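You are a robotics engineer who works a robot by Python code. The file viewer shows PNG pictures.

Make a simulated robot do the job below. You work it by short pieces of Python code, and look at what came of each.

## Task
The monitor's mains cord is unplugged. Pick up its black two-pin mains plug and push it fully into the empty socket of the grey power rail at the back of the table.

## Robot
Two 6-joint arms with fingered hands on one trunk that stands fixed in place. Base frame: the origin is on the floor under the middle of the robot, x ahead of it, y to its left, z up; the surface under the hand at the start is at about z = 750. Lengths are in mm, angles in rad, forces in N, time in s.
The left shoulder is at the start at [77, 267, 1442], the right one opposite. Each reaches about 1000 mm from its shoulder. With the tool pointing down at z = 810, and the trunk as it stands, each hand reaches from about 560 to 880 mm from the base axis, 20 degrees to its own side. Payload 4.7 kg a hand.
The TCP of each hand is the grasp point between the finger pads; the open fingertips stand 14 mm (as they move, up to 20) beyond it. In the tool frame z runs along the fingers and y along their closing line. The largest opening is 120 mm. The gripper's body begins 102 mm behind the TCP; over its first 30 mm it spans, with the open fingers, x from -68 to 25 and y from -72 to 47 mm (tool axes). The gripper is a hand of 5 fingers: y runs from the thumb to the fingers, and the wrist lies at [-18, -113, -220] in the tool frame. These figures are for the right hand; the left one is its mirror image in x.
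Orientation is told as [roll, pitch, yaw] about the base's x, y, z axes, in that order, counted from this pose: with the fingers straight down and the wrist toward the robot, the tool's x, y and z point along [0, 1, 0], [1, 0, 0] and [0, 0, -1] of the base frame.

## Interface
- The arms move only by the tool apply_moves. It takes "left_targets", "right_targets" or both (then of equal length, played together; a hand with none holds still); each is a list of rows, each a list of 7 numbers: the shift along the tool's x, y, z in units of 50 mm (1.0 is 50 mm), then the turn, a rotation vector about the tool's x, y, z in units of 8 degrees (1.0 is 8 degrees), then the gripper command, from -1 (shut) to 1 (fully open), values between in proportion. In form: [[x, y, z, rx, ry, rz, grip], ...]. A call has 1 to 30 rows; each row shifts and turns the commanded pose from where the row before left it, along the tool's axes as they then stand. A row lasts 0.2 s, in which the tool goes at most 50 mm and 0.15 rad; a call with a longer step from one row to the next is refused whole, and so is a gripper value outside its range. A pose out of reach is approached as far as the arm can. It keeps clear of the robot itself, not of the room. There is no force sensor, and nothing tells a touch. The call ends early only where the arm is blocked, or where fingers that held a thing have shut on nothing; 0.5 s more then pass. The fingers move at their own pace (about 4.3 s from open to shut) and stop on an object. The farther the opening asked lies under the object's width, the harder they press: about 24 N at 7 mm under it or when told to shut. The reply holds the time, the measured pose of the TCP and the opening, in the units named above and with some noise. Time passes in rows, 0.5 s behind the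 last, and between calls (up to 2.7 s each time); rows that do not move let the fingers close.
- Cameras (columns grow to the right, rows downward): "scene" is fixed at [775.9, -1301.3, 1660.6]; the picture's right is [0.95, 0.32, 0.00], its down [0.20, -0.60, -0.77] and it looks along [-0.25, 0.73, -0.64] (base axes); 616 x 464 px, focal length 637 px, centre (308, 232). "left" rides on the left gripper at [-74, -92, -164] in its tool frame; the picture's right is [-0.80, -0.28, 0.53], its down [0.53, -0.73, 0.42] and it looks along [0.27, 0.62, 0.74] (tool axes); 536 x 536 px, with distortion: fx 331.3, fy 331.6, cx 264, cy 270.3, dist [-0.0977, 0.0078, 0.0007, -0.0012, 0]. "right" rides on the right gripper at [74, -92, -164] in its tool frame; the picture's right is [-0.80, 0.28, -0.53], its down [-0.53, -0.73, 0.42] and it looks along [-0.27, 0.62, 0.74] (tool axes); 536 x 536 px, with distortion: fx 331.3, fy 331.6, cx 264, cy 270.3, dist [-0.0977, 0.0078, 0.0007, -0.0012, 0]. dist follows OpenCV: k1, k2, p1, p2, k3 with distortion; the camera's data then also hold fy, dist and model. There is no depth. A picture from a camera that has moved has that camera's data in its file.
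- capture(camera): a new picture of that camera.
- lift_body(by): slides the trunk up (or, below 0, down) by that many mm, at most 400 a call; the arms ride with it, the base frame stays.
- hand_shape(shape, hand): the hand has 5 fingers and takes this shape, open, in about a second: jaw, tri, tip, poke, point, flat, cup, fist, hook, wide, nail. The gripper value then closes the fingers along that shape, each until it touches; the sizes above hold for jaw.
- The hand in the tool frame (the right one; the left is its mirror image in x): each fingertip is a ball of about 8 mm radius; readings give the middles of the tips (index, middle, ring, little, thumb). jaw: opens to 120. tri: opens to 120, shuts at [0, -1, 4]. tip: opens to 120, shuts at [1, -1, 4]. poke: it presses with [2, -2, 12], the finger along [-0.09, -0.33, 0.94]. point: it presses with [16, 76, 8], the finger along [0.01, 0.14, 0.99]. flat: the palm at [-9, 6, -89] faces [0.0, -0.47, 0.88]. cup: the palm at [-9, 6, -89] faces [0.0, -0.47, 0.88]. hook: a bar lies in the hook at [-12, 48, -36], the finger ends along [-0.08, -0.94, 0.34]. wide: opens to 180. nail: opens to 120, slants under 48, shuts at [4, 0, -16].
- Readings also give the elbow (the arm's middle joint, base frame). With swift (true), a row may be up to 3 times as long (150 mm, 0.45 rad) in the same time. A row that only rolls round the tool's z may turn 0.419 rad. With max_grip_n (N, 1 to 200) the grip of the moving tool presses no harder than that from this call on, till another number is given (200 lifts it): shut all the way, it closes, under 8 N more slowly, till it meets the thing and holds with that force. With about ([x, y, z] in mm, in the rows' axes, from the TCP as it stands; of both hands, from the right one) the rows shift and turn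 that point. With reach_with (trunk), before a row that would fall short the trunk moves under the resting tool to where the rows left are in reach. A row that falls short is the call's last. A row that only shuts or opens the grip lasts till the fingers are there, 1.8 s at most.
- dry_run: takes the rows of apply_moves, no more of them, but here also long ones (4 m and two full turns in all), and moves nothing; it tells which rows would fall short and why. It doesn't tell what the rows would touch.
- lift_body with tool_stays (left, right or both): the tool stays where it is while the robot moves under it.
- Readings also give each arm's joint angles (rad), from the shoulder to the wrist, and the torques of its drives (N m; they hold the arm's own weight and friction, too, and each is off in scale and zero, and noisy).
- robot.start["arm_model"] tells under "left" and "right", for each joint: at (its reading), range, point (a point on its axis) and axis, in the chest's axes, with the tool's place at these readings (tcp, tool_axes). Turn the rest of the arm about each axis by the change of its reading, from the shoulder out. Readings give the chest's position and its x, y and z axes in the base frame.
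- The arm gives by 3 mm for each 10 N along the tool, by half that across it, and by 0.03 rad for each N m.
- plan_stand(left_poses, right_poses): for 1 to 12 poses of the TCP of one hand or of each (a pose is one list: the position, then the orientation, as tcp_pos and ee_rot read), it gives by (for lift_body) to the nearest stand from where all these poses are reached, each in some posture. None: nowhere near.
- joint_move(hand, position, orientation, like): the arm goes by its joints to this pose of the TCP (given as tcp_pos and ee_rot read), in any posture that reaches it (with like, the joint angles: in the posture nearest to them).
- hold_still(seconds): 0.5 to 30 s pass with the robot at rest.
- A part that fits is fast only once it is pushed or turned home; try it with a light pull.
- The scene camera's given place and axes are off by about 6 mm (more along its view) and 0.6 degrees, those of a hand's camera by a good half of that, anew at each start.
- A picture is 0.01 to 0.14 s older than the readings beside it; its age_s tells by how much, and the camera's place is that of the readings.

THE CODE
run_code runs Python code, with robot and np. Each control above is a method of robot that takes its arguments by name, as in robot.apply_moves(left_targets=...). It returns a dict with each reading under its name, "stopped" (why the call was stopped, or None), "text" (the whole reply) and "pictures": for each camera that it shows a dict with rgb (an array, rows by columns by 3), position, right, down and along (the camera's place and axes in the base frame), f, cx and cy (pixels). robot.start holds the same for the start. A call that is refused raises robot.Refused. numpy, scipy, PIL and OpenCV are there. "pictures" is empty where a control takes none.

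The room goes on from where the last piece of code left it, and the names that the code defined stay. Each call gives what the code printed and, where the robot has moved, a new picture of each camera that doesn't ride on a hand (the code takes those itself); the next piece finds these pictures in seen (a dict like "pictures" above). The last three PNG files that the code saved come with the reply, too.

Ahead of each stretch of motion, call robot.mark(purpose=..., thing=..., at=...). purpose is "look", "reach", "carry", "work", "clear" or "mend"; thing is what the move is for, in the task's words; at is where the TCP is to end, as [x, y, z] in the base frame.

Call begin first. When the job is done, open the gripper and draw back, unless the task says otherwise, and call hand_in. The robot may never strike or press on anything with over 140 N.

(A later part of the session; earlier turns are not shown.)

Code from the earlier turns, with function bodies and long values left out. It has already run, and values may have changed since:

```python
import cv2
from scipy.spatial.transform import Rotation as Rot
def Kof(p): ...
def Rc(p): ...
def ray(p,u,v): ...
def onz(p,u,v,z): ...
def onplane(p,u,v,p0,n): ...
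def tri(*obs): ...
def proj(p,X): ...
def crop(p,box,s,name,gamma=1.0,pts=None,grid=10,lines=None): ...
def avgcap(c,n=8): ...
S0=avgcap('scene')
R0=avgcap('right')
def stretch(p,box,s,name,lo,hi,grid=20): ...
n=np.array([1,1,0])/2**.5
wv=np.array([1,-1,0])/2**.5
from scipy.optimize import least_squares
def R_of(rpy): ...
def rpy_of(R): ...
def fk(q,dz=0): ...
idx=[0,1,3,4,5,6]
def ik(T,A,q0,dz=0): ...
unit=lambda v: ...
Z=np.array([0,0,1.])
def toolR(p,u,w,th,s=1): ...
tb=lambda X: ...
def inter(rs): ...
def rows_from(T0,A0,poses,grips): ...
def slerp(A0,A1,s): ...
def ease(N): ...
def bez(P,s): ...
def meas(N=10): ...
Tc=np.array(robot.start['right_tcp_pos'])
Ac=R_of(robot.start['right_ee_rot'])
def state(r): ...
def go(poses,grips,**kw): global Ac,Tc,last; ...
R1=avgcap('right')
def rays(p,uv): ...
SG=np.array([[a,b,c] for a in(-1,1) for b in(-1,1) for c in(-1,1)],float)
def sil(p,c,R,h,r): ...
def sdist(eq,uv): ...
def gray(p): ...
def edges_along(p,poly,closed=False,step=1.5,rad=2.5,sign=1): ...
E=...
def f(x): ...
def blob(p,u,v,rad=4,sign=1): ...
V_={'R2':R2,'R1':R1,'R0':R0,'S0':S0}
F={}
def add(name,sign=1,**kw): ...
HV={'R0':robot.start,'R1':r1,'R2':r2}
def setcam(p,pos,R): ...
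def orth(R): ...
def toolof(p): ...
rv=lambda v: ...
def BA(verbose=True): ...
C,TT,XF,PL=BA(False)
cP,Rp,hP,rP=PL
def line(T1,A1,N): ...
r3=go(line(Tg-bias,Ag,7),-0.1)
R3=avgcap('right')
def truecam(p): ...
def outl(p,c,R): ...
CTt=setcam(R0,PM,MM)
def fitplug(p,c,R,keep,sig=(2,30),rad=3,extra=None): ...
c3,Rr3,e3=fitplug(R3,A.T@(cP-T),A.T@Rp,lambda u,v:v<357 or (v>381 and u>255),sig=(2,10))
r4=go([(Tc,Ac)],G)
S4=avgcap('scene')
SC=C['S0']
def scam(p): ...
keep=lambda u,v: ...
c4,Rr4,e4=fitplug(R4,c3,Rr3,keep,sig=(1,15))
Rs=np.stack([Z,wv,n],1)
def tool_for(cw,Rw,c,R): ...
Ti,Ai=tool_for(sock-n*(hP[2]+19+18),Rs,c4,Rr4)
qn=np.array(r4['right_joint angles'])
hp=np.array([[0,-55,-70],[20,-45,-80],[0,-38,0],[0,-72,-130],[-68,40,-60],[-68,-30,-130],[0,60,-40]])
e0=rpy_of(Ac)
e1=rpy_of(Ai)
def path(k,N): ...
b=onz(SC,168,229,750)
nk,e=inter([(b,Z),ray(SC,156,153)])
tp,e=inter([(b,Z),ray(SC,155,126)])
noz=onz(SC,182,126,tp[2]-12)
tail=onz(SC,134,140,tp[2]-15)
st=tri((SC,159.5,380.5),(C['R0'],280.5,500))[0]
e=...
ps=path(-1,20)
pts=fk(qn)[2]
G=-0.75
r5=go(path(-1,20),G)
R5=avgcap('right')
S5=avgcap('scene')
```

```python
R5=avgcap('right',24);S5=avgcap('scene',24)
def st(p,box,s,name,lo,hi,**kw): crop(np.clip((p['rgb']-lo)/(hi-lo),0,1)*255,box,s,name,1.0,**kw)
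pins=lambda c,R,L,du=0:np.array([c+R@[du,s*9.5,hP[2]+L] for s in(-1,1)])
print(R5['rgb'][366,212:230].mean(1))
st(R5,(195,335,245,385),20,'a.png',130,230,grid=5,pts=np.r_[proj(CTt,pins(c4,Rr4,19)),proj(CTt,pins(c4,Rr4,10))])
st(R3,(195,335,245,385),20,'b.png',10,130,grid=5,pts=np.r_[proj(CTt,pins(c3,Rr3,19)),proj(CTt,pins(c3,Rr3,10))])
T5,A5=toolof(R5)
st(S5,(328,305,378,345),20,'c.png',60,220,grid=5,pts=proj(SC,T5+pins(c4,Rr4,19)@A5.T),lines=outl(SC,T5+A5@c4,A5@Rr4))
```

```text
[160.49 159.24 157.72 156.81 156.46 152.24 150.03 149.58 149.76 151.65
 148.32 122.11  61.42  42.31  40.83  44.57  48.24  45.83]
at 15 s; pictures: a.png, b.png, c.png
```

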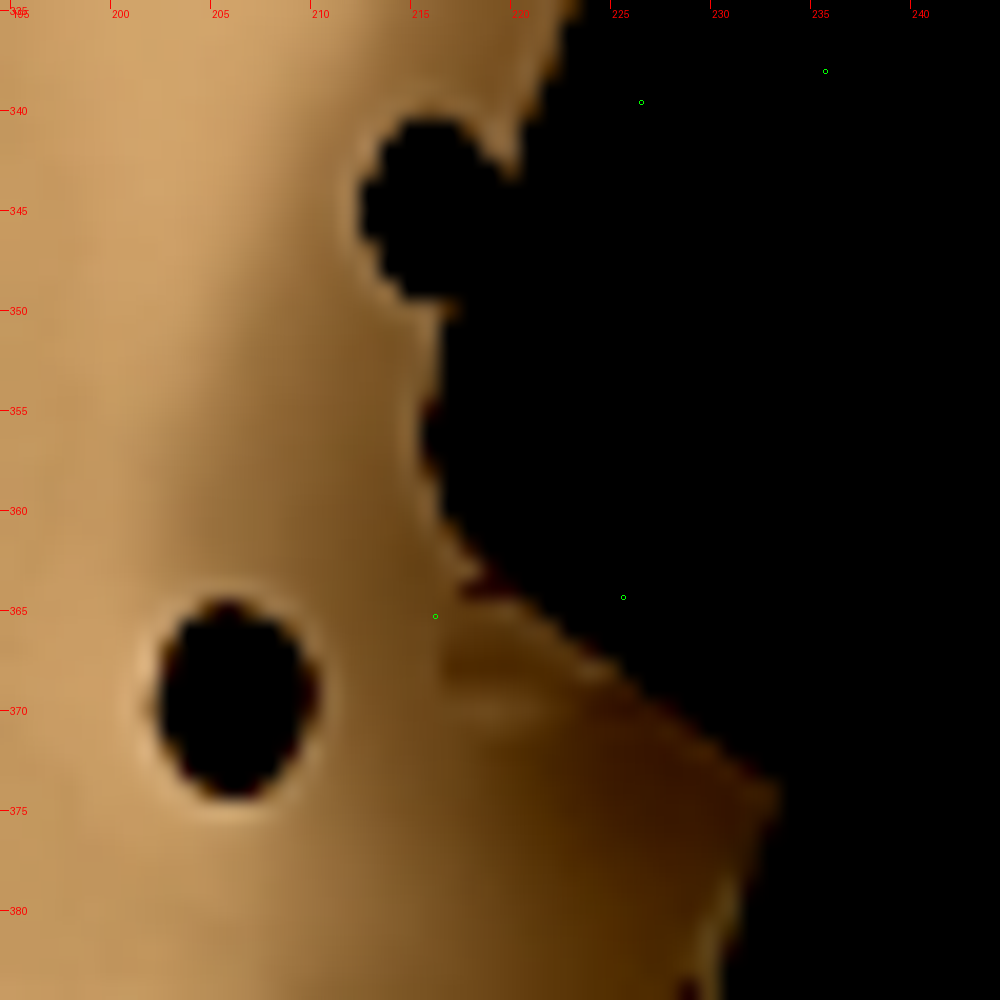

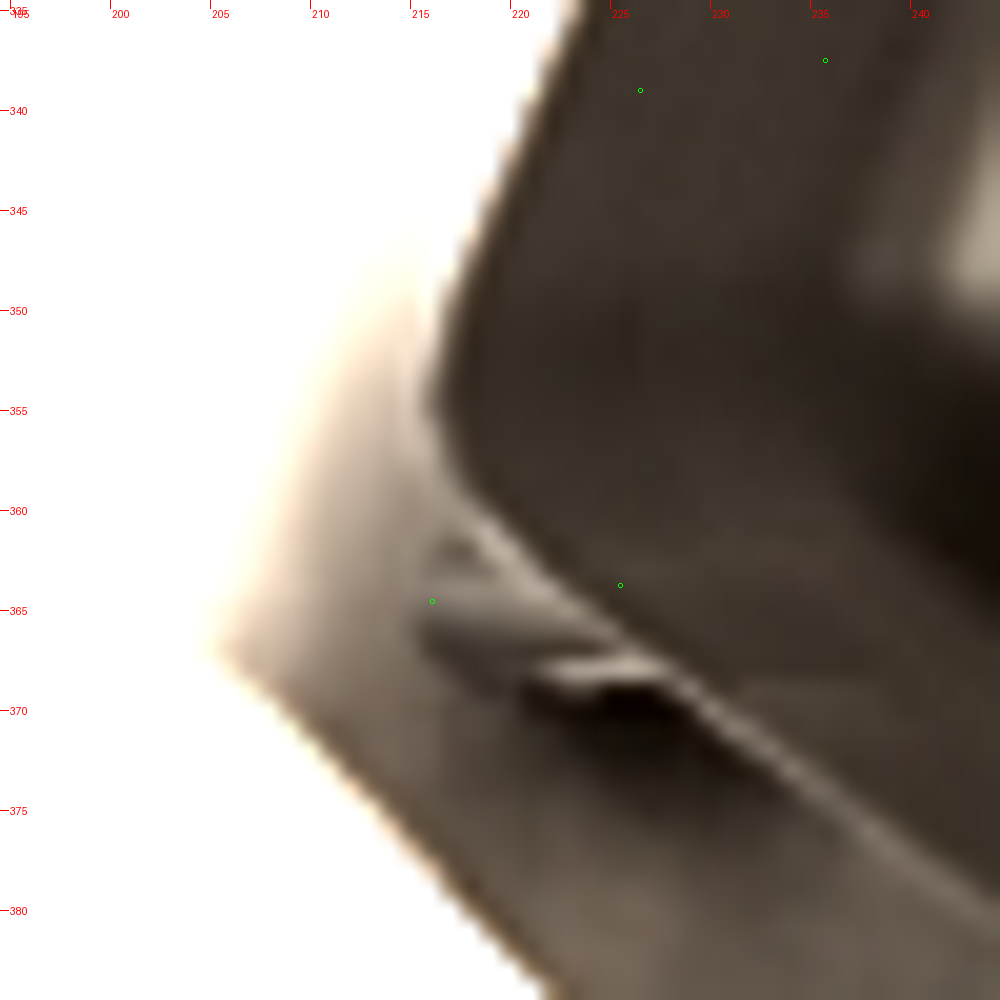

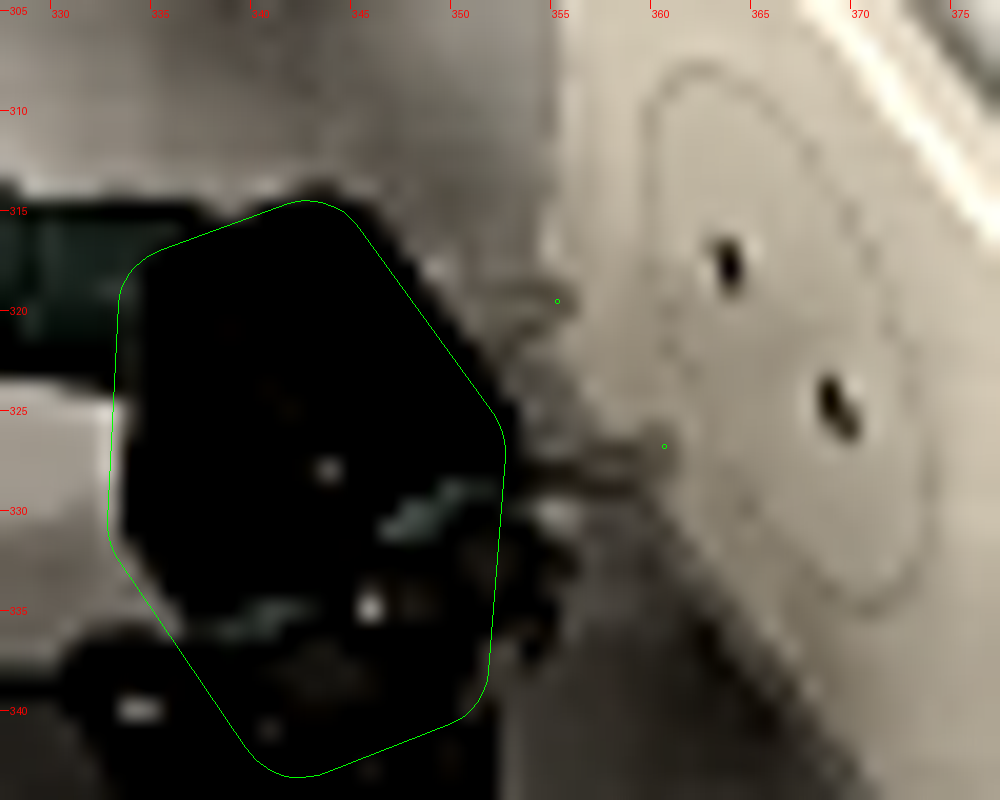

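```python
def ellipse_pts(p,c,a,b,sign=1,rad=2,sel=lambda u,v:True,N=40):
    t=np.linspace(0,2*np.pi,N,endpoint=False);poly=np.c_[c[0]+a*np.cos(t),c[1]+b*np.sin(t)]
    L=np.linalg.norm(poly[1]-poly[0])
    return np.array([x for x in edges_along(p,poly,closed=True,step=L*.8,rad=rad,sign=sign) if sel(*x)])
eL=ellipse_pts(R5,(206,369.3),3.6,4.6);el=cv2.fitEllipse(eL.astype(np.float32));print(el)
eR=ellipse_pts(R5,(216,345),3.3,4.2,sel=lambda u,v:u<217.5 or v<342.5)
def fe(x):
    c,(a,b),an=el;an=np.radians(an);d=(eR-x[:2])@np.array([[np.cos(an),-np.sin(an)],[np.sin(an),np.cos(an)]])
    return np.r_[(np.hypot(d[:,0]/(a/2),d[:,1]/(b/2))-x[2])*4,(x[2]-.945)*20]
xr=least_squares(fe,[216,345,.95],loss='soft_l1',f_scale=.2).x;print(xr)
V_['R5']=R5;HV['R5']=r5;V_['R3']=R3;HV['R3']=r3;E['R3']=e3
F['hL']['R5']=(*el[0],.2);F['hR']['R5']=(xr[0],xr[1],.25)
F['stand']['R5']=(453.8,168.8,1.)
R3t=truecam(R3)
for nm in ['esc','tab','caps','shift','ctrl','W','R','C']:
    u,v=proj(R3t,XF[nm])[0]
    if u>12: add(nm,R3=(u,v,9 if len(nm)>1 else 6))
C,TT,XF,PL=BA();print(PL)
print(np.linalg.norm(XF['hL']-XF['hR']),TT['R5'][0],state(r5)[0],Tc)
```

```text
((206.16217041015625, 369.5247802734375), (6.6890034675598145, 8.627799034118652), 0.7183689475059509)
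[216.15 345.     0.95]
scene [ 0.52 -2.54  5.08 -1.13 -8.5   1.75] mount [-1.65  4.76  5.26  0.38 -1.83 -0.57]
[[ 0.05  0.32 -0.03  0.34 -0.68 -0.3 ]
 [ 0.12 -0.27 -0.26  0.14  1.46 -0.27]
 [ 0.21 -0.92  0.3  -1.64 -0.19  0.48]
 [ 0.12  0.41  0.57 -0.11 -0.2   0.1 ]
 [-0.59  0.31 -0.72  1.24  0.04  0.27]]
cost 13.604189026679716
esc [ 751.25 -638.57  773.31] {'R2': [0.1, 0.1], 'R1': [-0.1, 0.2], 'S0': [-0.1, 0.0], 'R3': [-0.1, -0.2]}
tab [ 723.23 -671.19  773.43] {'R2': [-0.1, -0.1], 'R1': [-0.1, -0.0], 'S0': [0.0, -0.0], 'R0': [0.1, 0.1], 'R3': [0.1, 0.1]}
caps [ 710.63 -685.53  773.23] {'R2': [0.0, 0.1], 'R1': [-0.0, 0.2], 'S0': [-0.2, -0.1], 'R0': [0.3, 0.1], 'R3': [-0.2, -0.0]}
shift [ 699.39 -701.63  773.44] {'R2': [0.0, -0.0], 'R1': [0.1, 0.1], 'S0': [0.1, -0.1], 'R0': [0.1, 0.0], 'R3': [-0.0, 0.0]}
ctrl [ 678.91 -707.06  773.4 ] {'R2': [-0.1, -0.1], 'R1': [0.0, 0.1], 'R0': [0.1, -0.1], 'R3': [0.1, 0.1]}
W [ 751.41 -702.44  773.48] {'R2': [-0.1, -0.1], 'R1': [-0.0, 0.1], 'S0': [0.1, -0.0], 'R3': [0.1, 0.0]}
R [ 776.97 -730.65  773.47] {'R2': [0.0, -0.0], 'R1': [0.0, -0.1], 'S0': [0.1, -0.0], 'R3': [0.0, 0.0]}
C [ 745.35 -752.48  773.62] {'R2': [0.0, -0.0], 'R1': [0.1, 0.0], 'S0': [0.0, -0.0], 'R3': [-0.1, 0.0]}
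d1 [ 418.02 -594.75  763.32] {'R0': [-0.1, 0.4], 'R1': [-0.1, -0.1], 'S0': [0.2, -0.2]}
d2 [ 423.93 -599.9   764.67] {'R0': [-0.1, -0.2], 'R1': [0.2, 0.1], 'S0': [0.1, 0.1]}
hL [ 627.02 -533.2   817.99] {'R0': [-0.1, -0.0], 'S0': [-0.1, 0.1], 'R5': [-0.0, -0.0]}
hR [ 640.41 -546.66  818.2 ] {'R0': [0.1, -0.1], 'S0': [-0.1, 0.1], 'R5': [-0.0, 0.0]}
T [ 275.27 -579.46  768.95] {'R0': [-0.0, -0.1], 'S0': [-0.1, -0.0]}
cap [ 439.43 -848.06  965.75] {'R0': [-0.1, -0.9], 'S0': [-0.9, 0.1], 'R2': [0.1, 0.0]}
stand [ 678.57 -800.89  750.65] {'R1': [-0.1, 0.3], 'R2': [-0.1, 0.0], 'R5': [-0.0, -0.1]}
(array([ 616.02, -606.58,  778.08]), array([[ 0.82, -0.36,  0.45],
       [-0.31, -0.93, -0.19],
       [ 0.49,  0.01, -0.87]]), array([19.6 , 17.58, 11.87]), np.float64(5.706107088230896))
18.99183790888598 [ 596.48 -578.23  825.29] [ 597.2 -579.5  824.5] [ 596.16 -578.8   820.99]
at 15 s; pictures: none, as the robot has not moved
```

```python
cP,Rp,hP,rP=PL;SC=C['S0'];PM=C['T']['position'].copy();MM=Rc(C['T']).copy();CTt=setcam(R0,PM,MM)
sock=(XF['hL']+XF['hR'])/2
T3,A3=TT['R3'];c3=A3.T@(cP-T3);Rr3=A3.T@Rp;print(c3)
T5,A5=TT['R5']
eS=edges_along(S5,[(335.5,334.5),(333.5,331.5),(333.7,325.5)],rad=2);eS=np.r_[eS,edges_along(S5,[(338.5,315.7),(343,314),(345.5,315),(352.5,324.5)],rad=2)]
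keep=lambda u,v:(u<238 and v<340) or (u<222 and 351<v<362) or (226<u<232 and v>365) or (u>289 and 335<v<357) or (266<u<270 and v<325)
def ex(cc,RR):
    P=pins(cc,RR,16)
    return np.r_[sdist(sil(SC,T5+A5@cc,A5@RR,hP,rP)[1],eS)/.6]
c5,Rr5,e5=fitplug(R5,c3,Rr3,keep,sig=(1,15),extra=ex)
c5b,Rr5b,_=fitplug(R5,c3,Rr3,keep,sig=(1,15))
for c,R in [(c5,Rr5),(c5b,Rr5b)]:
    print('pin tips in socket frame (up,right,in)',(T5+pins(c,R,19)@A5.T-sock)@Rs,'rot',Rot.from_matrix(Rs.T@A5@R).as_rotvec()*1000)
    print(proj(CTt,pins(c,R,17)),proj(SC,T5+pins(c,R,17)@A5.T))
print('R3 pin',proj(CTt,pins(c3,Rr3,17)),'lowest pin z',(cP+Rp@[0,0,hP[2]+17])[2]-2,'lowest body',(cP+(SG*(hP-rP))@Rp.T)[:,2].min()-rP)
# the plugged neighbour, as a reference for depth and height
En={'R0':edges_along(R0,[(116,280),(116,276),(120.5,266),(124,264),(142,262),(145,264.5),(147.6,274),(141.5,285),(131,287.3)]),
    'S0':edges_along(S0,[(320,283),(316.3,277),(316.8,264.5),(324.5,261.5),(327,262.5),(333,271),(332,283.5),(327,286)]),
    'R1':edges_along(R1,[(33,498),(46,466),(52,461.5),(69,463),(74.5,469),(72,483)])}
def fn(x): return np.concatenate([sdist(sil(C[k],sock+Rs@x[:3],Rs,hP+x[3:6],rP)[1],En[k]) for k in En]+[x[3:6]*.3])
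s=least_squares(fn,[0,-100,-12,0,0,0],loss='soft_l1',f_scale=.4);print('neighbour',s.x,s.fun.std())
```

```text
[-0.74 -0.86  7.3 ]
fit d [ -0.33  -0.66  -0.21  -3.66 -15.36 -10.87] rms 0.11582724320261328 39
fit d [ -0.22  -0.85  -0.54  -1.43  -9.99 -10.84] rms 0.10561996446946258 40
pin tips in socket frame (up,right,in) [[  3.88 -10.12 -16.01]
 [  4.     8.87 -16.11]] rot [-4.93 -6.18 -6.56]
[[219.03 365.83]
 [229.18 339.95]] [[355.06 319.43]
 [360.35 326.66]]
pin tips in socket frame (up,right,in) [[  4.26 -10.39 -16.31]
 [  4.37   8.61 -16.37]] rot [-2.82 -0.81 -5.86]
[[218.79 365.88]
 [228.96 339.96]] [[354.85 319.25]
 [360.15 326.48]]
R3 pin [[218.22 364.31]
 [228.62 338.7 ]] lowest pin z 750.8719931240028 lowest body 760.0595041032867
neighbour [   0.7  -140.07  -12.57   -0.06   -0.17   -0.15] 0.20468498088756626
at 15 s; pictures: none, as the robot has not moved
```

```python
def corrected(d,rot,tip):
    # shift the pin tips by d and turn about them by rot (both in the socket frame)
    P=Tc+Ac@tip;A=rv(Rs@np.array(rot,float))@Ac
    return P+Rs@np.array(d,float)-A@tip,A
tip=pins(c5,Rr5,19).mean(0)
T1,A1=corrected([-3.9,0.8,12.5],[.004,.004,.006],tip)
robot.mark(purpose='carry',thing='black two-pin mains plug',at=T1.tolist())
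r6=go(line(T1,A1,4),G)
R6=avgcap('right',16);S6=avgcap('scene',16)
T6,A6=toolof(R6);print('by kinematics',(T6+pins(c5,Rr5,19)@A6.T-sock)@Rs)
crop(R6,(165,300,275,410),10,'a.png',0.8,lines=outl(CTt,c5,Rr5),pts=np.r_[proj(truecam(R6),[XF['hL'],XF['hR']]),proj(CTt,pins(c5,Rr5,17))])
st(S6,(328,305,378,345),20,'c.png',30,220,grid=5,pts=proj(SC,T6+pins(c5,Rr5,19)@A6.T),lines=outl(SC,T6+A6@c5,A6@Rr5))
```

```text
stopped None t 16.6 tcp [ 604.  -570.9  820.4] err [-1.68 -0.25  3.47] rot err mrad [-2.82 -0.37 -3.07] w 29.1
 q [0.19, 0.565, 0.0, 0.515, 2.744, -0.773, -0.932] tau [12.56, 19.27, -0.32, 6.19, 1.06, -1.29, -0.15] chest [3.8, -2.7, 1440.9]
by kinematics [[-0.64 -8.54 -5.28]
 [-0.53 10.45 -5.35]]
at 17 s; pictures: scene, a.png, c.png
```

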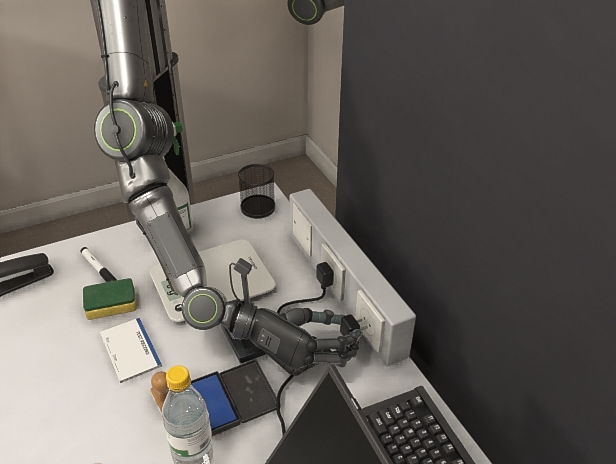

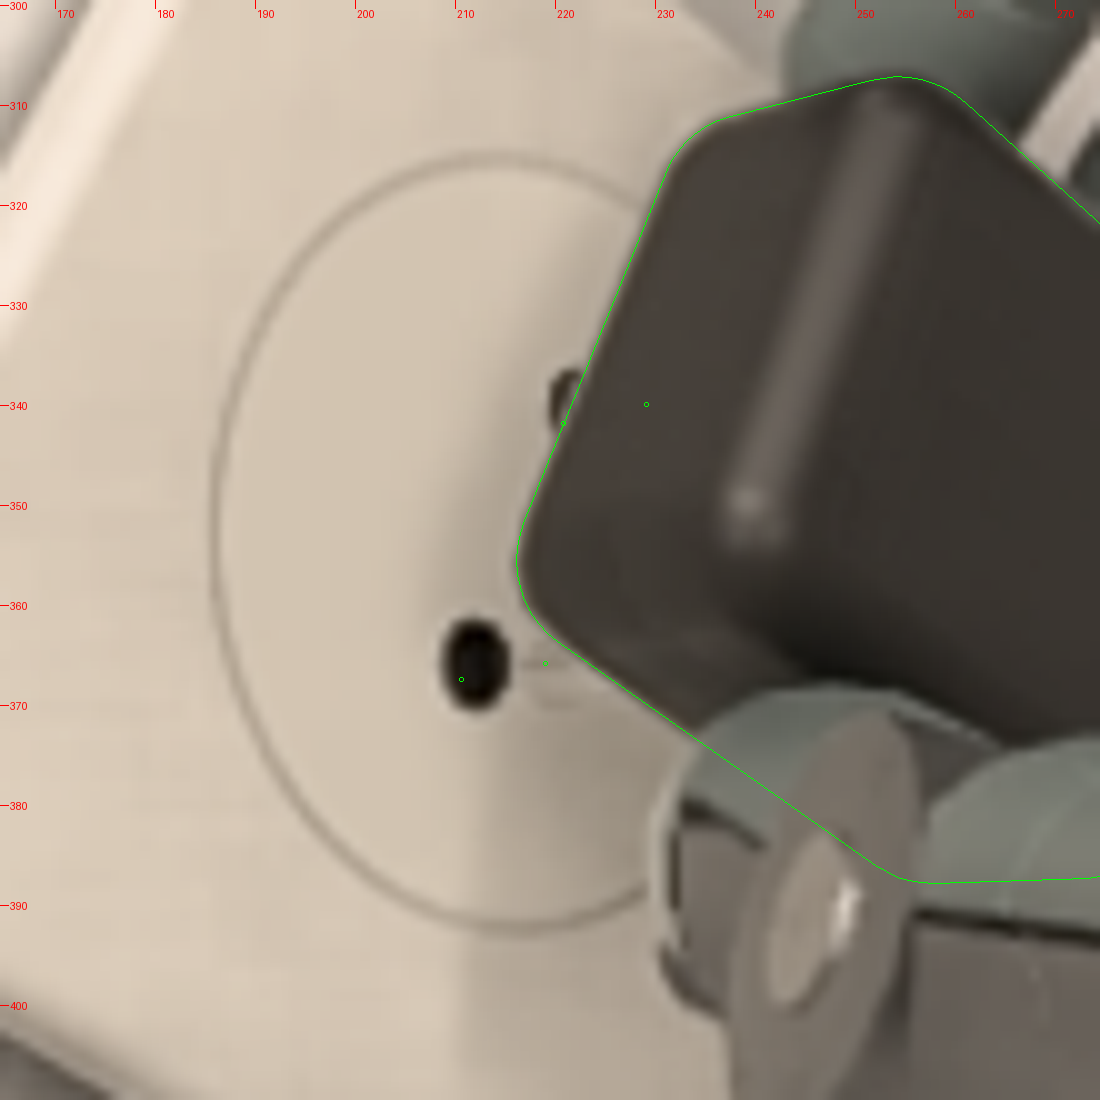

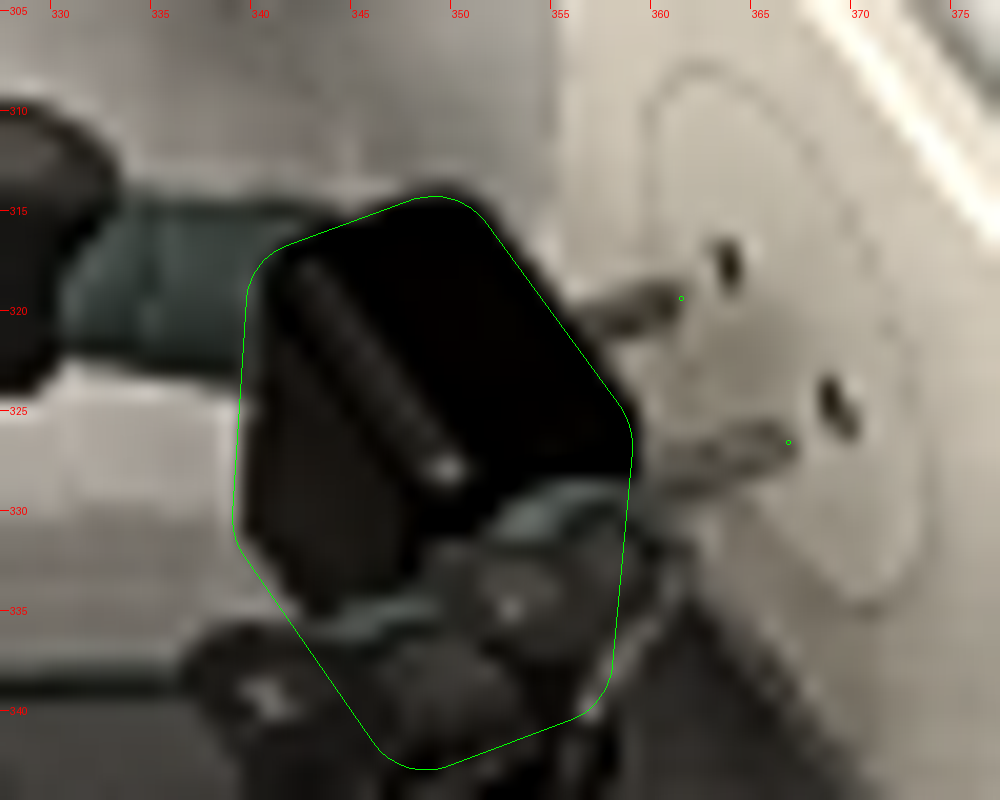

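```python
eL6=ellipse_pts(R6,(212,366),3.6,4.6);h6=np.array(cv2.fitEllipse(eL6.astype(np.float32))[0]);print(h6)
o=np.array([6.1,-.1])
eS6=np.r_[edges_along(S6,np.array([(335.5,334.5),(333.5,331.5),(333.7,325.5)])+o,rad=2),edges_along(S6,np.array([(339.5,315.3),(343,314),(345.5,315),(348.5,319)])+o,rad=2),edges_along(S6,[(357.5,323),(359,325.5)],rad=2)]
g=gray(S6)
def colc(u,v0,v1):
    a=g[v0:v1+1,u];w=np.clip(np.linspace(a[0],a[-1],len(a))-a,0,None);return (u,(w*np.arange(v0,v1+1)).sum()/w.sum())
pl=[colc(359,317,323),colc(360,317,323),colc(361,316,322)];pr=[colc(364,324,330),colc(365,324,330),colc(366,324,330)];print(np.array(pl),np.array(pr))
def ld(a,b,P): d=unit(b-a);return (np.array(P)-a)@[-d[1],d[0]]
def f6(x,wp):
    T=T6+Rs@x[:3];A=rv(x[3:]/1e3)@A6;cam=setcam(R6,T+A@PM,A@MM)
    a=proj(SC,T+pins(c5,Rr5,5)@A.T);b=proj(SC,T+pins(c5,Rr5,19)@A.T)
    return np.r_[(proj(cam,XF['hL'])[0]-h6)/.15,sdist(sil(SC,T+A@c5,A@Rr5,hP,rP)[1],eS6)/.6,wp*ld(a[0],b[0],pl)/.3,wp*ld(a[1],b[1],pr)/.3,x[:3]/1.5,x[3:]/3]
for wp in [0,1,4]:
    s=least_squares(f6,np.zeros(6),args=(wp,),loss='soft_l1');T=T6+Rs@s.x[:3];A=rv(s.x[3:]/1e3)@A6
    print(wp,((T+pins(c5,Rr5,19)@A.T-[XF['hL'],XF['hR']])@Rs).round(2).tolist(),Rot.from_matrix(Rs.T@A@Rr5).as_rotvec()*1000,s.cost)
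print(R6['rgb'][360:374,217:223].mean(2).round())
```

```text
[212.05 365.96]
[[359.   320.29]
 [360.   319.95]
 [361.   319.82]] [[364.   327.61]
 [365.   327.13]
 [366.   326.88]]
0 [[-0.71, 0.08, -4.16], [-0.81, 0.08, -4.18]] [-3.79 -7.1  -5.86] 0.6281093618939408
1 [[-0.98, 0.25, -3.82], [-1.08, 0.26, -3.84]] [-4.02 -6.98 -5.77] 1.8114281793558025
4 [[-1.12, 0.33, -3.65], [-1.2, 0.34, -3.68]] [-4.24 -7.02 -6.39] 4.966727348781468
[[ 91.  51.  38.  39.  41.  40.]
 [129.  81.  45.  38.  40.  41.]
 [143. 125.  82.  44.  39.  41.]
 [144. 140. 123.  79.  45.  39.]
 [143. 127. 121. 119.  83.  45.]
 [136. 123. 122. 118. 118.  95.]
 [117. 110. 112. 113. 116. 130.]
 [135. 131. 132. 132. 133. 137.]
 [136. 131. 132. 135. 135. 137.]
 [142. 130. 126. 127. 127. 129.]
 [143. 134. 121. 119. 119. 122.]
 [140. 139. 132. 130. 128. 129.]
 [139. 134. 132. 130. 128. 127.]
 [138. 133. 131. 129. 127. 125.]]
at 17 s; pictures: none, as the robot has not moved
```

```python
robot.mark(purpose='work',thing='mains plug into the empty socket',at=(Tc+Rs@[1.1,0,23]).tolist())
r7=go([(Tc+Rs@[1.0,0,1.5],Ac),(Tc+Rs@[1.2,0,3.5],Ac),(Tc+Rs@[1.2,0,6.5],Ac)],G)
def look(prev=None):
    R_=avgcap('right',12);S_=avgcap('scene',12)
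    T,A=toolof(R_);print('by kinematics',(T+pins(c5,Rr5,19)@A.T-sock)@Rs,last['right_fingertips'])
    c,R,_=fitplug(R_,c5,Rr5,keep,sig=(1.5,30))
    crop(R_,(175,280,305,410),8,'a.png',0.8,lines=outl(CTt,c5,Rr5))
    st(S_,(333,300,383,345),20,'c.png',10,220,grid=5,lines=outl(SC,sock-n*hP[2],Rs))
    return R_,S_
R7,S7=look()
```

```text
stopped None t 17.5 tcp [ 609.6 -565.3  820.8] err [-0.68  0.76  2.67] rot err mrad [-2.82 -0.37 -3.07] w 29.1
 q [0.192, 0.56, 0.0, 0.532, 2.738, -0.756, -0.929] tau [13.95, 18.81, -0.25, 5.87, 1.1, -1.41, -0.1] chest [3.8, -2.6, 1440.9]
by kinematics [[ 0.02 -9.15  1.51]
 [ 0.17  9.85  1.45]] [[10.1, 22.3, 4.8], [-10.9, 23.2, 4.2], [-29.9, -4.6, -78.1], [-44.4, -7.1, -84.2], [-0.1, -24.7, 2.8]]
fit d [-0.13  0.16  0.23  3.46 -7.35  0.31] rms 0.14479339168293576 40
at 17 s; pictures: scene, a.png, c.png
```

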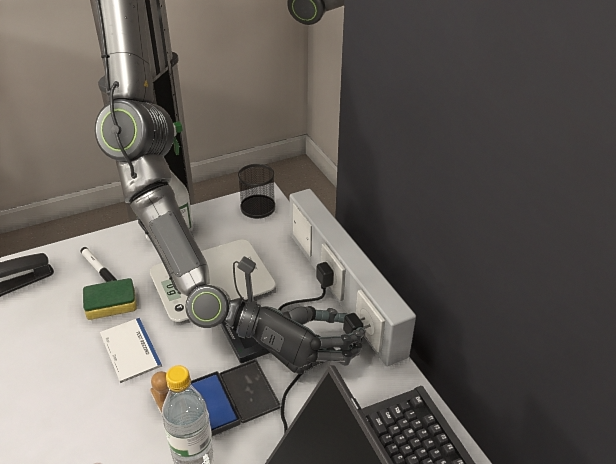

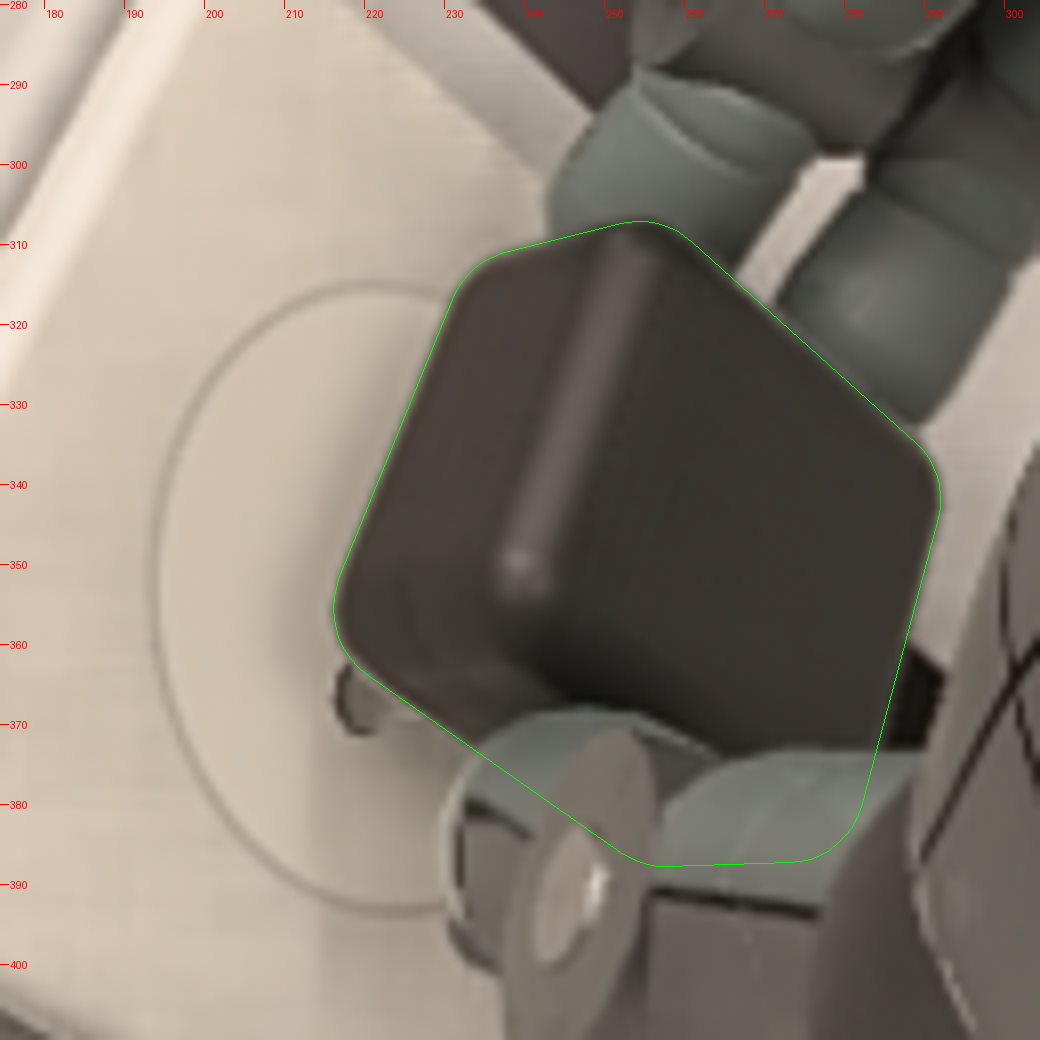

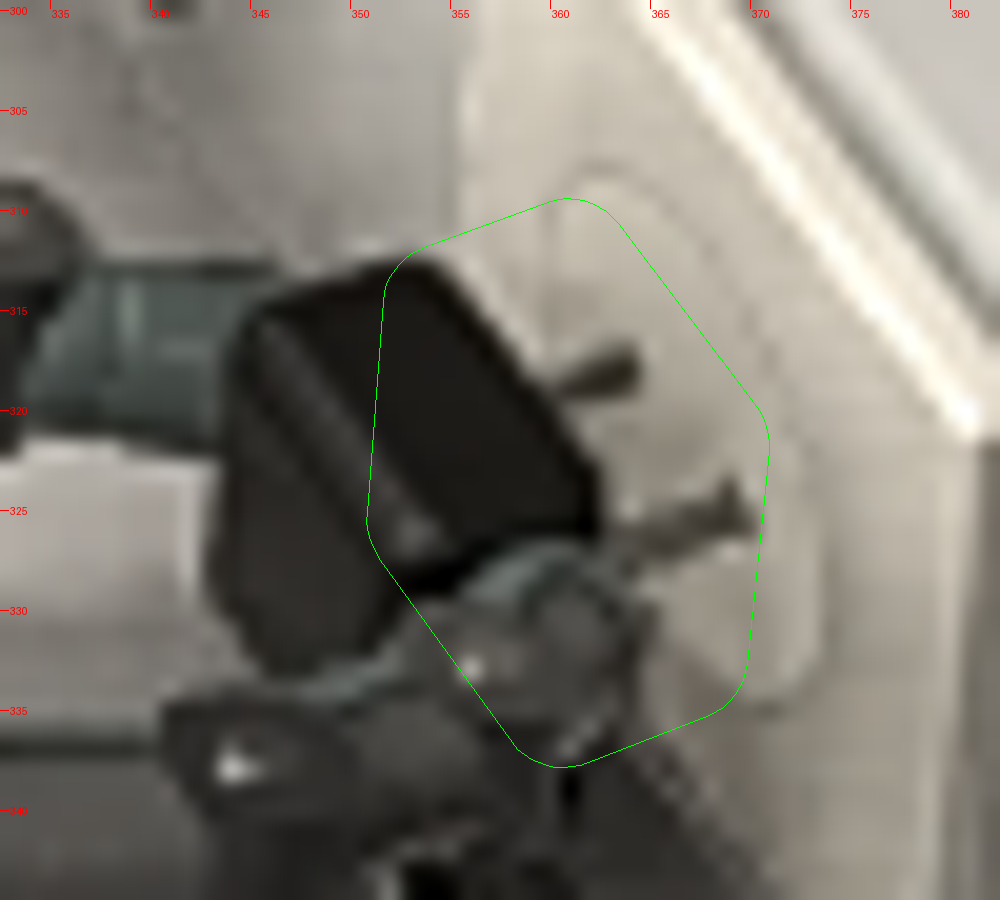

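```python
r8=go(line(Tc+n*19,Ac,7),G)
R8,S8=look()
```

```text
stopped None t 19.3 tcp [ 618.  -557.5  818.6] err [-5.71 -4.88  0.47] rot err mrad [-2.79 -6.03  1.9 ] w 29.2
 q [0.209, 0.548, 0.0, 0.522, 2.731, -0.749, -0.934] tau [19.33, 11.41, -0.75, 8.92, 0.11, -2.33, -0.27] chest [2.7, -3.2, 1440.4]
by kinematics [[-0.52 -9.28 13.48]
 [-0.42  9.72 13.44]] [[10.1, 22.3, 4.8], [-10.9, 23.2, 4.2], [-29.9, -4.6, -78.1], [-44.4, -7.1, -84.2], [-0.1, -24.7, 2.8]]
fit d [-0.18  0.34 -0.15  4.85 19.04  0.68] rms 0.1281602634533724 38
at 19 s; pictures: scene, a.png, c.png
```

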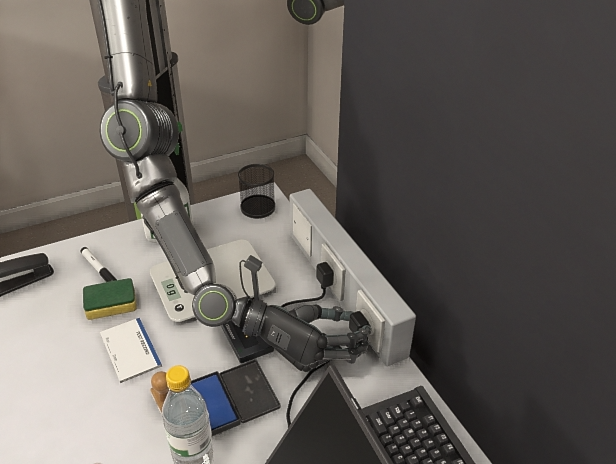

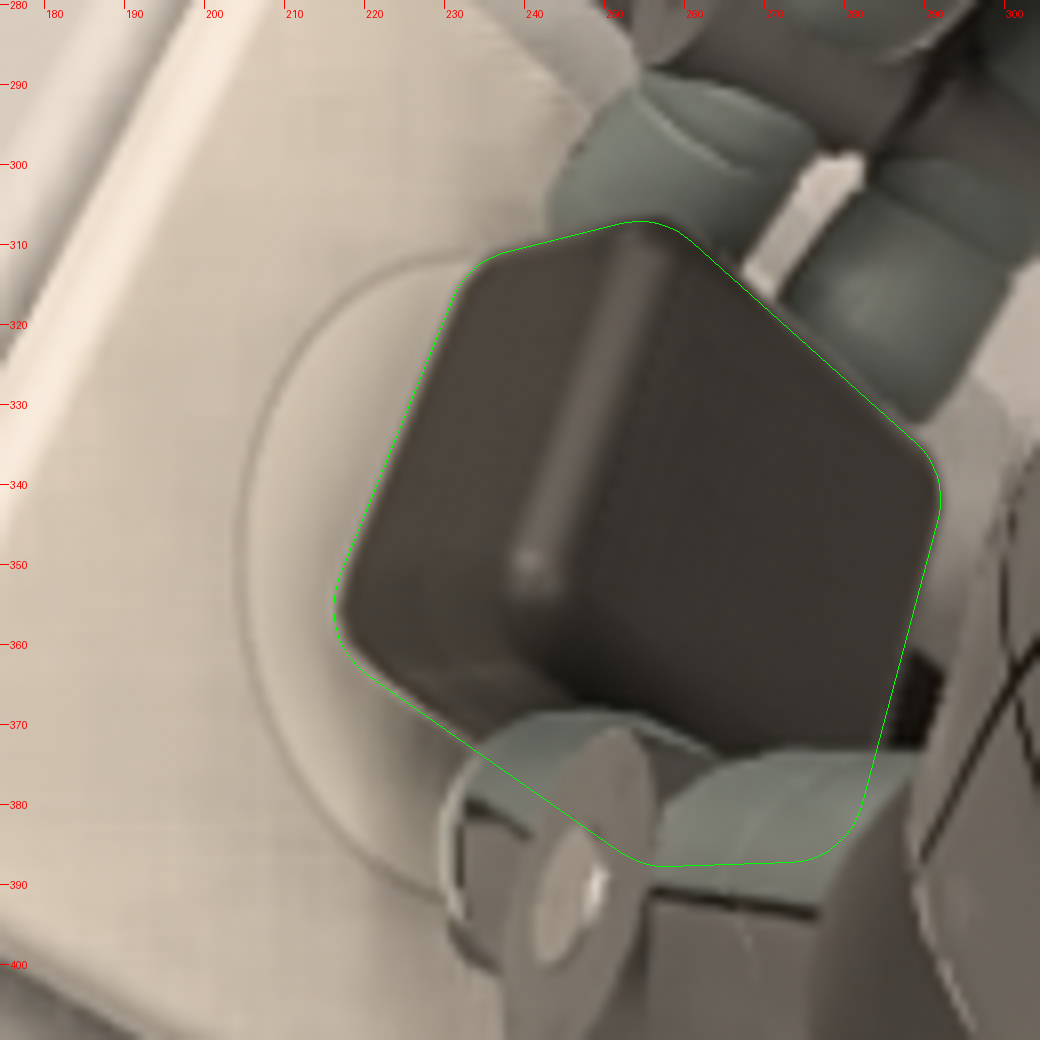

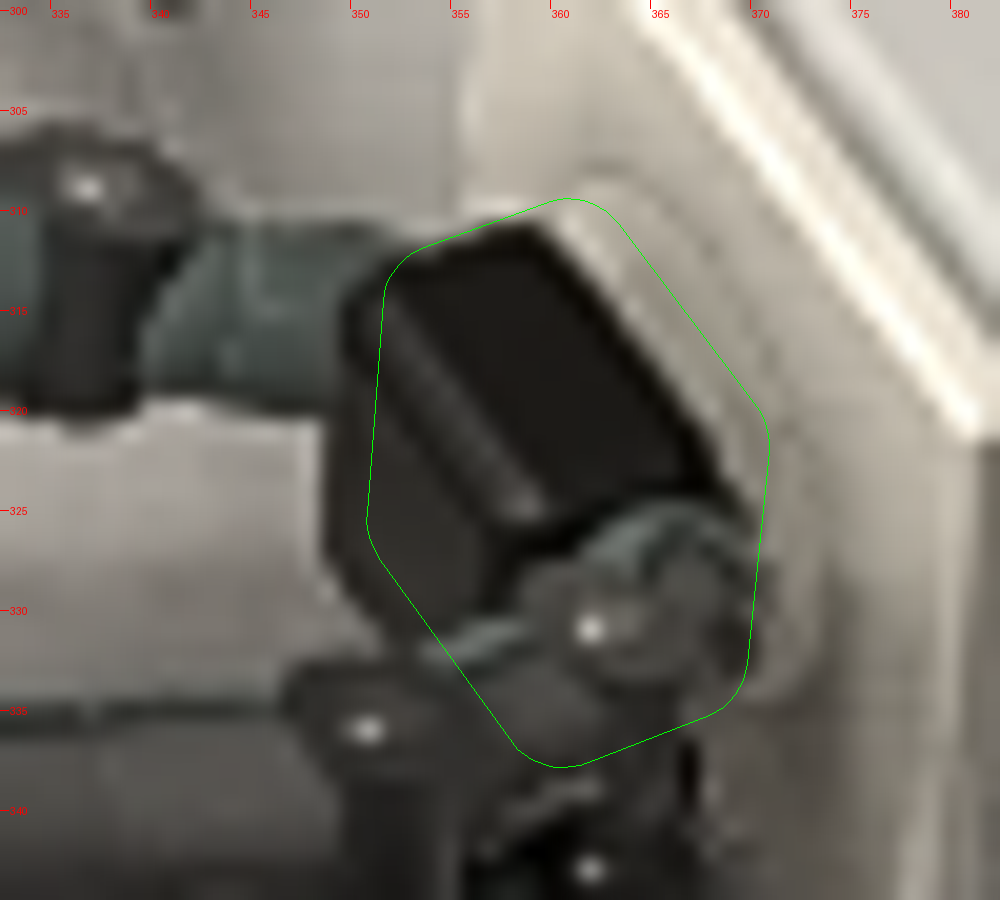

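```python
def force(r,ref):
    q=np.array(r['right_joint angles']);J=[]
    for i in idx:
        d=np.zeros(7);d[i]=1e-4;J.append((fk(q+d)[0]-fk(q)[0])/1e-4/1000)
    dt=(np.array(r['right_joint torques'])-ref['right_joint torques'])[idx]
    return np.linalg.lstsq(np.array(J),dt,rcond=None)[0]@Rs
print('force before',force(r8,r7))
r9=go(line(Tc+n*10+Z*.6,Ac,5),G)
print('force',force(r9,r7))
R9,S9=look()
```

```text
force before [-2.56 -1.07 11.77]
stopped None t 20.5 tcp [ 619.6 -555.8  820.2] err [-11.18 -10.25   1.47] rot err mrad [-2.83  2.46 -1.05] w 29.8
 q [0.206, 0.545, 0.0, 0.541, 2.723, -0.728, -0.925] tau [24.67, 5.74, 0.26, 11.61, -0.15, -3.25, -0.3] chest [1.3, -3.1, 1440.9]
force [-4.05 -1.03 21.81]
by kinematics [[-0.81 -9.65 14.6 ]
 [-0.72  9.35 14.52]] [[9.8, 22.0, 3.9], [-10.4, 21.8, 3.6], [-29.9, -4.6, -78.1], [-44.4, -7.1, -84.2], [-1.3, -24.7, 3.2]]
fit d [-0.69  0.4  -0.26 -0.   11.1  -4.72] rms 0.1108966039098634 39
at 21 s; pictures: scene, a.png, c.png
```

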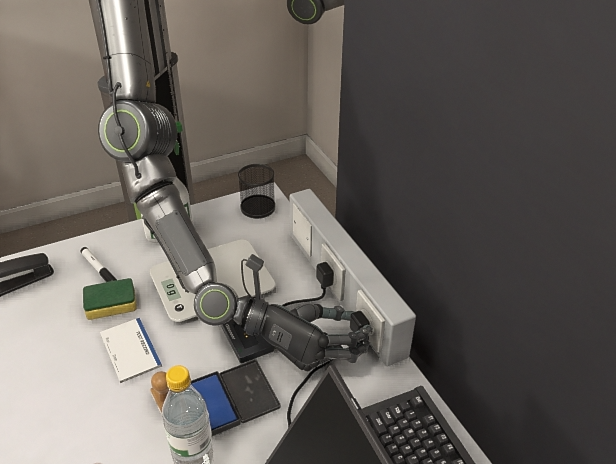

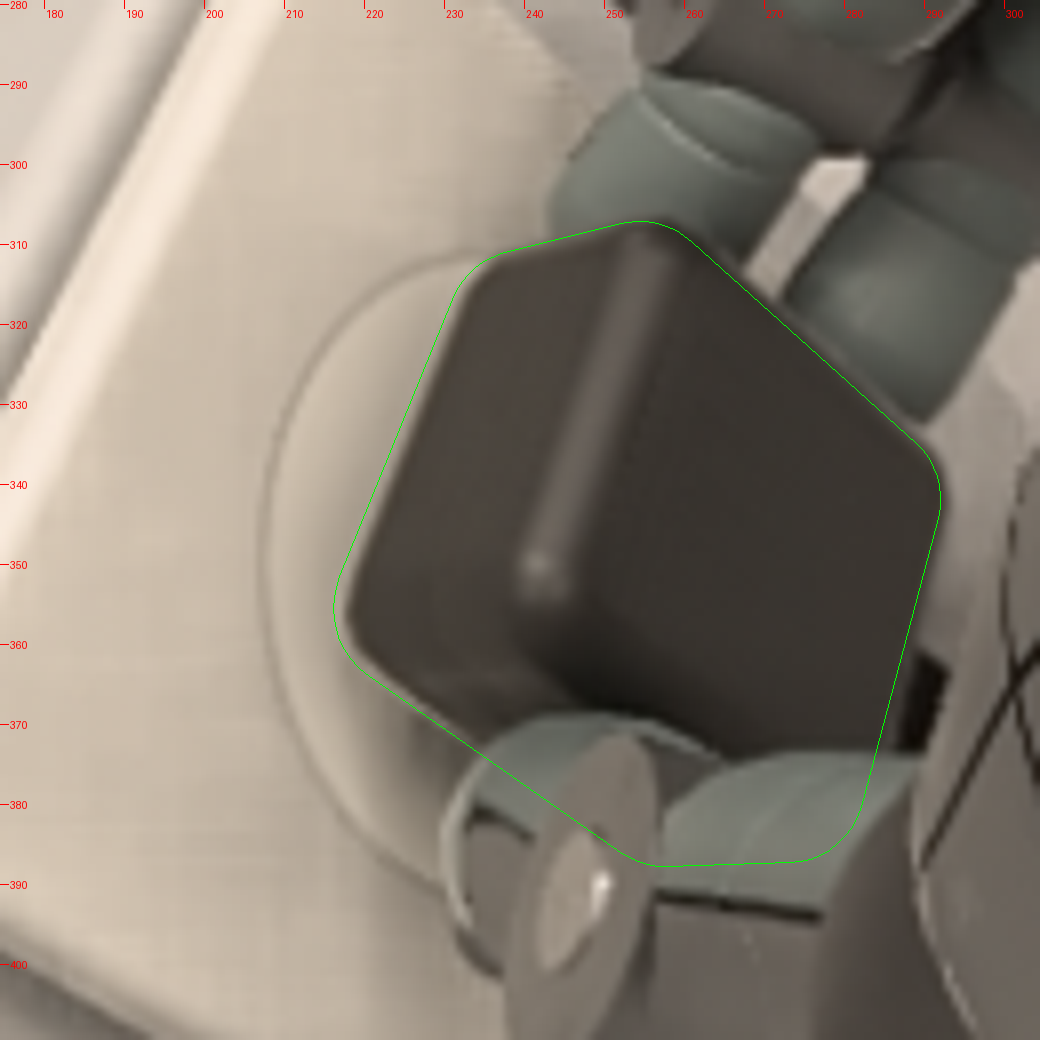

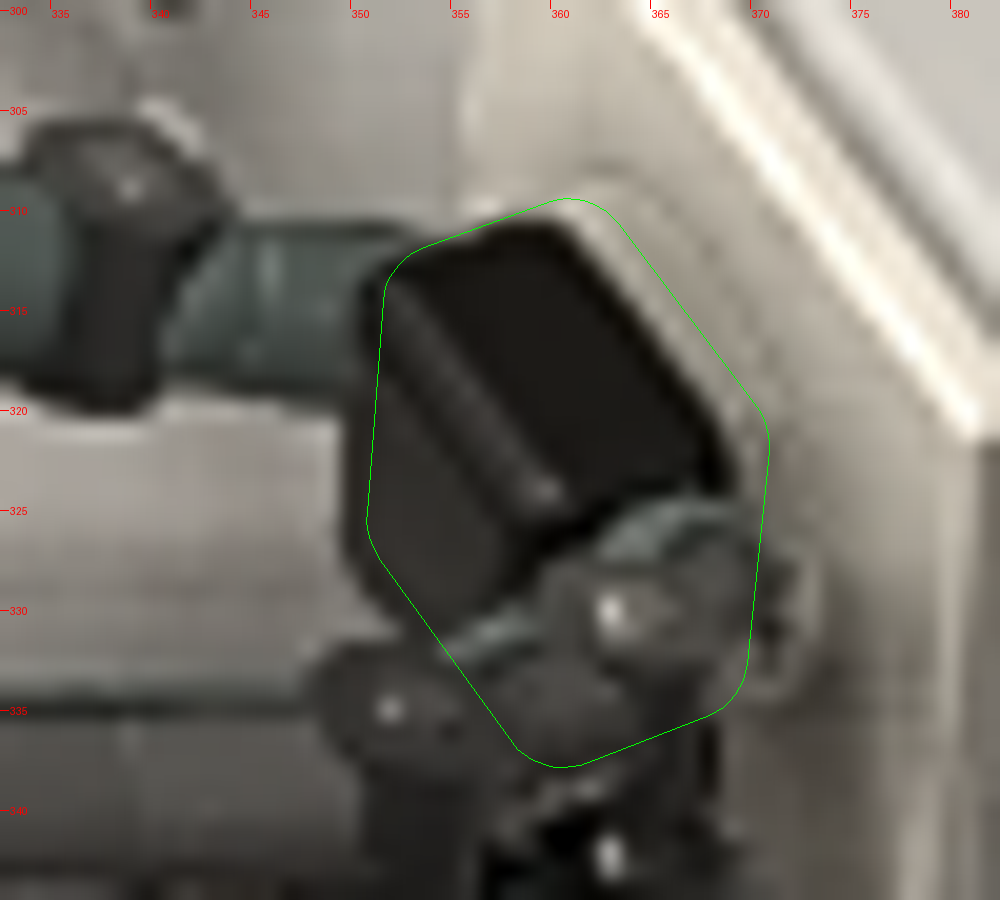

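```python
r10=go(line(Tc+n*11+Z*1.0,Ac,5),G)
print('force',force(r10,r7))
R10,S10=look()
```

```text
stopped None t 21.9 tcp [ 623.4 -553.6  821.3] err [-15.16 -15.83   1.57] rot err mrad [  0.01   6.71 -11.03] w 30.5
 q [0.201, 0.539, 0.0, 0.567, 2.716, -0.698, -0.913] tau [32.03, 0.72, 0.41, 16.0, -0.58, -4.48, -0.14] chest [0.1, -5.5, 1439.8]
force [-2.85 -0.71 32.82]
by kinematics [[-0.6  -8.27 20.54]
 [-0.65 10.73 20.32]] [[9.8, 22.0, 3.9], [-10.4, 21.8, 3.6], [-29.9, -4.6, -78.1], [-44.4, -7.1, -84.2], [-1.6, -25.5, 3.6]]
fit d [-1.18 -0.03 -0.44  3.87  5.84 -8.85] rms 0.11556306144975959 39
at 22 s; pictures: scene, a.png, c.png
```

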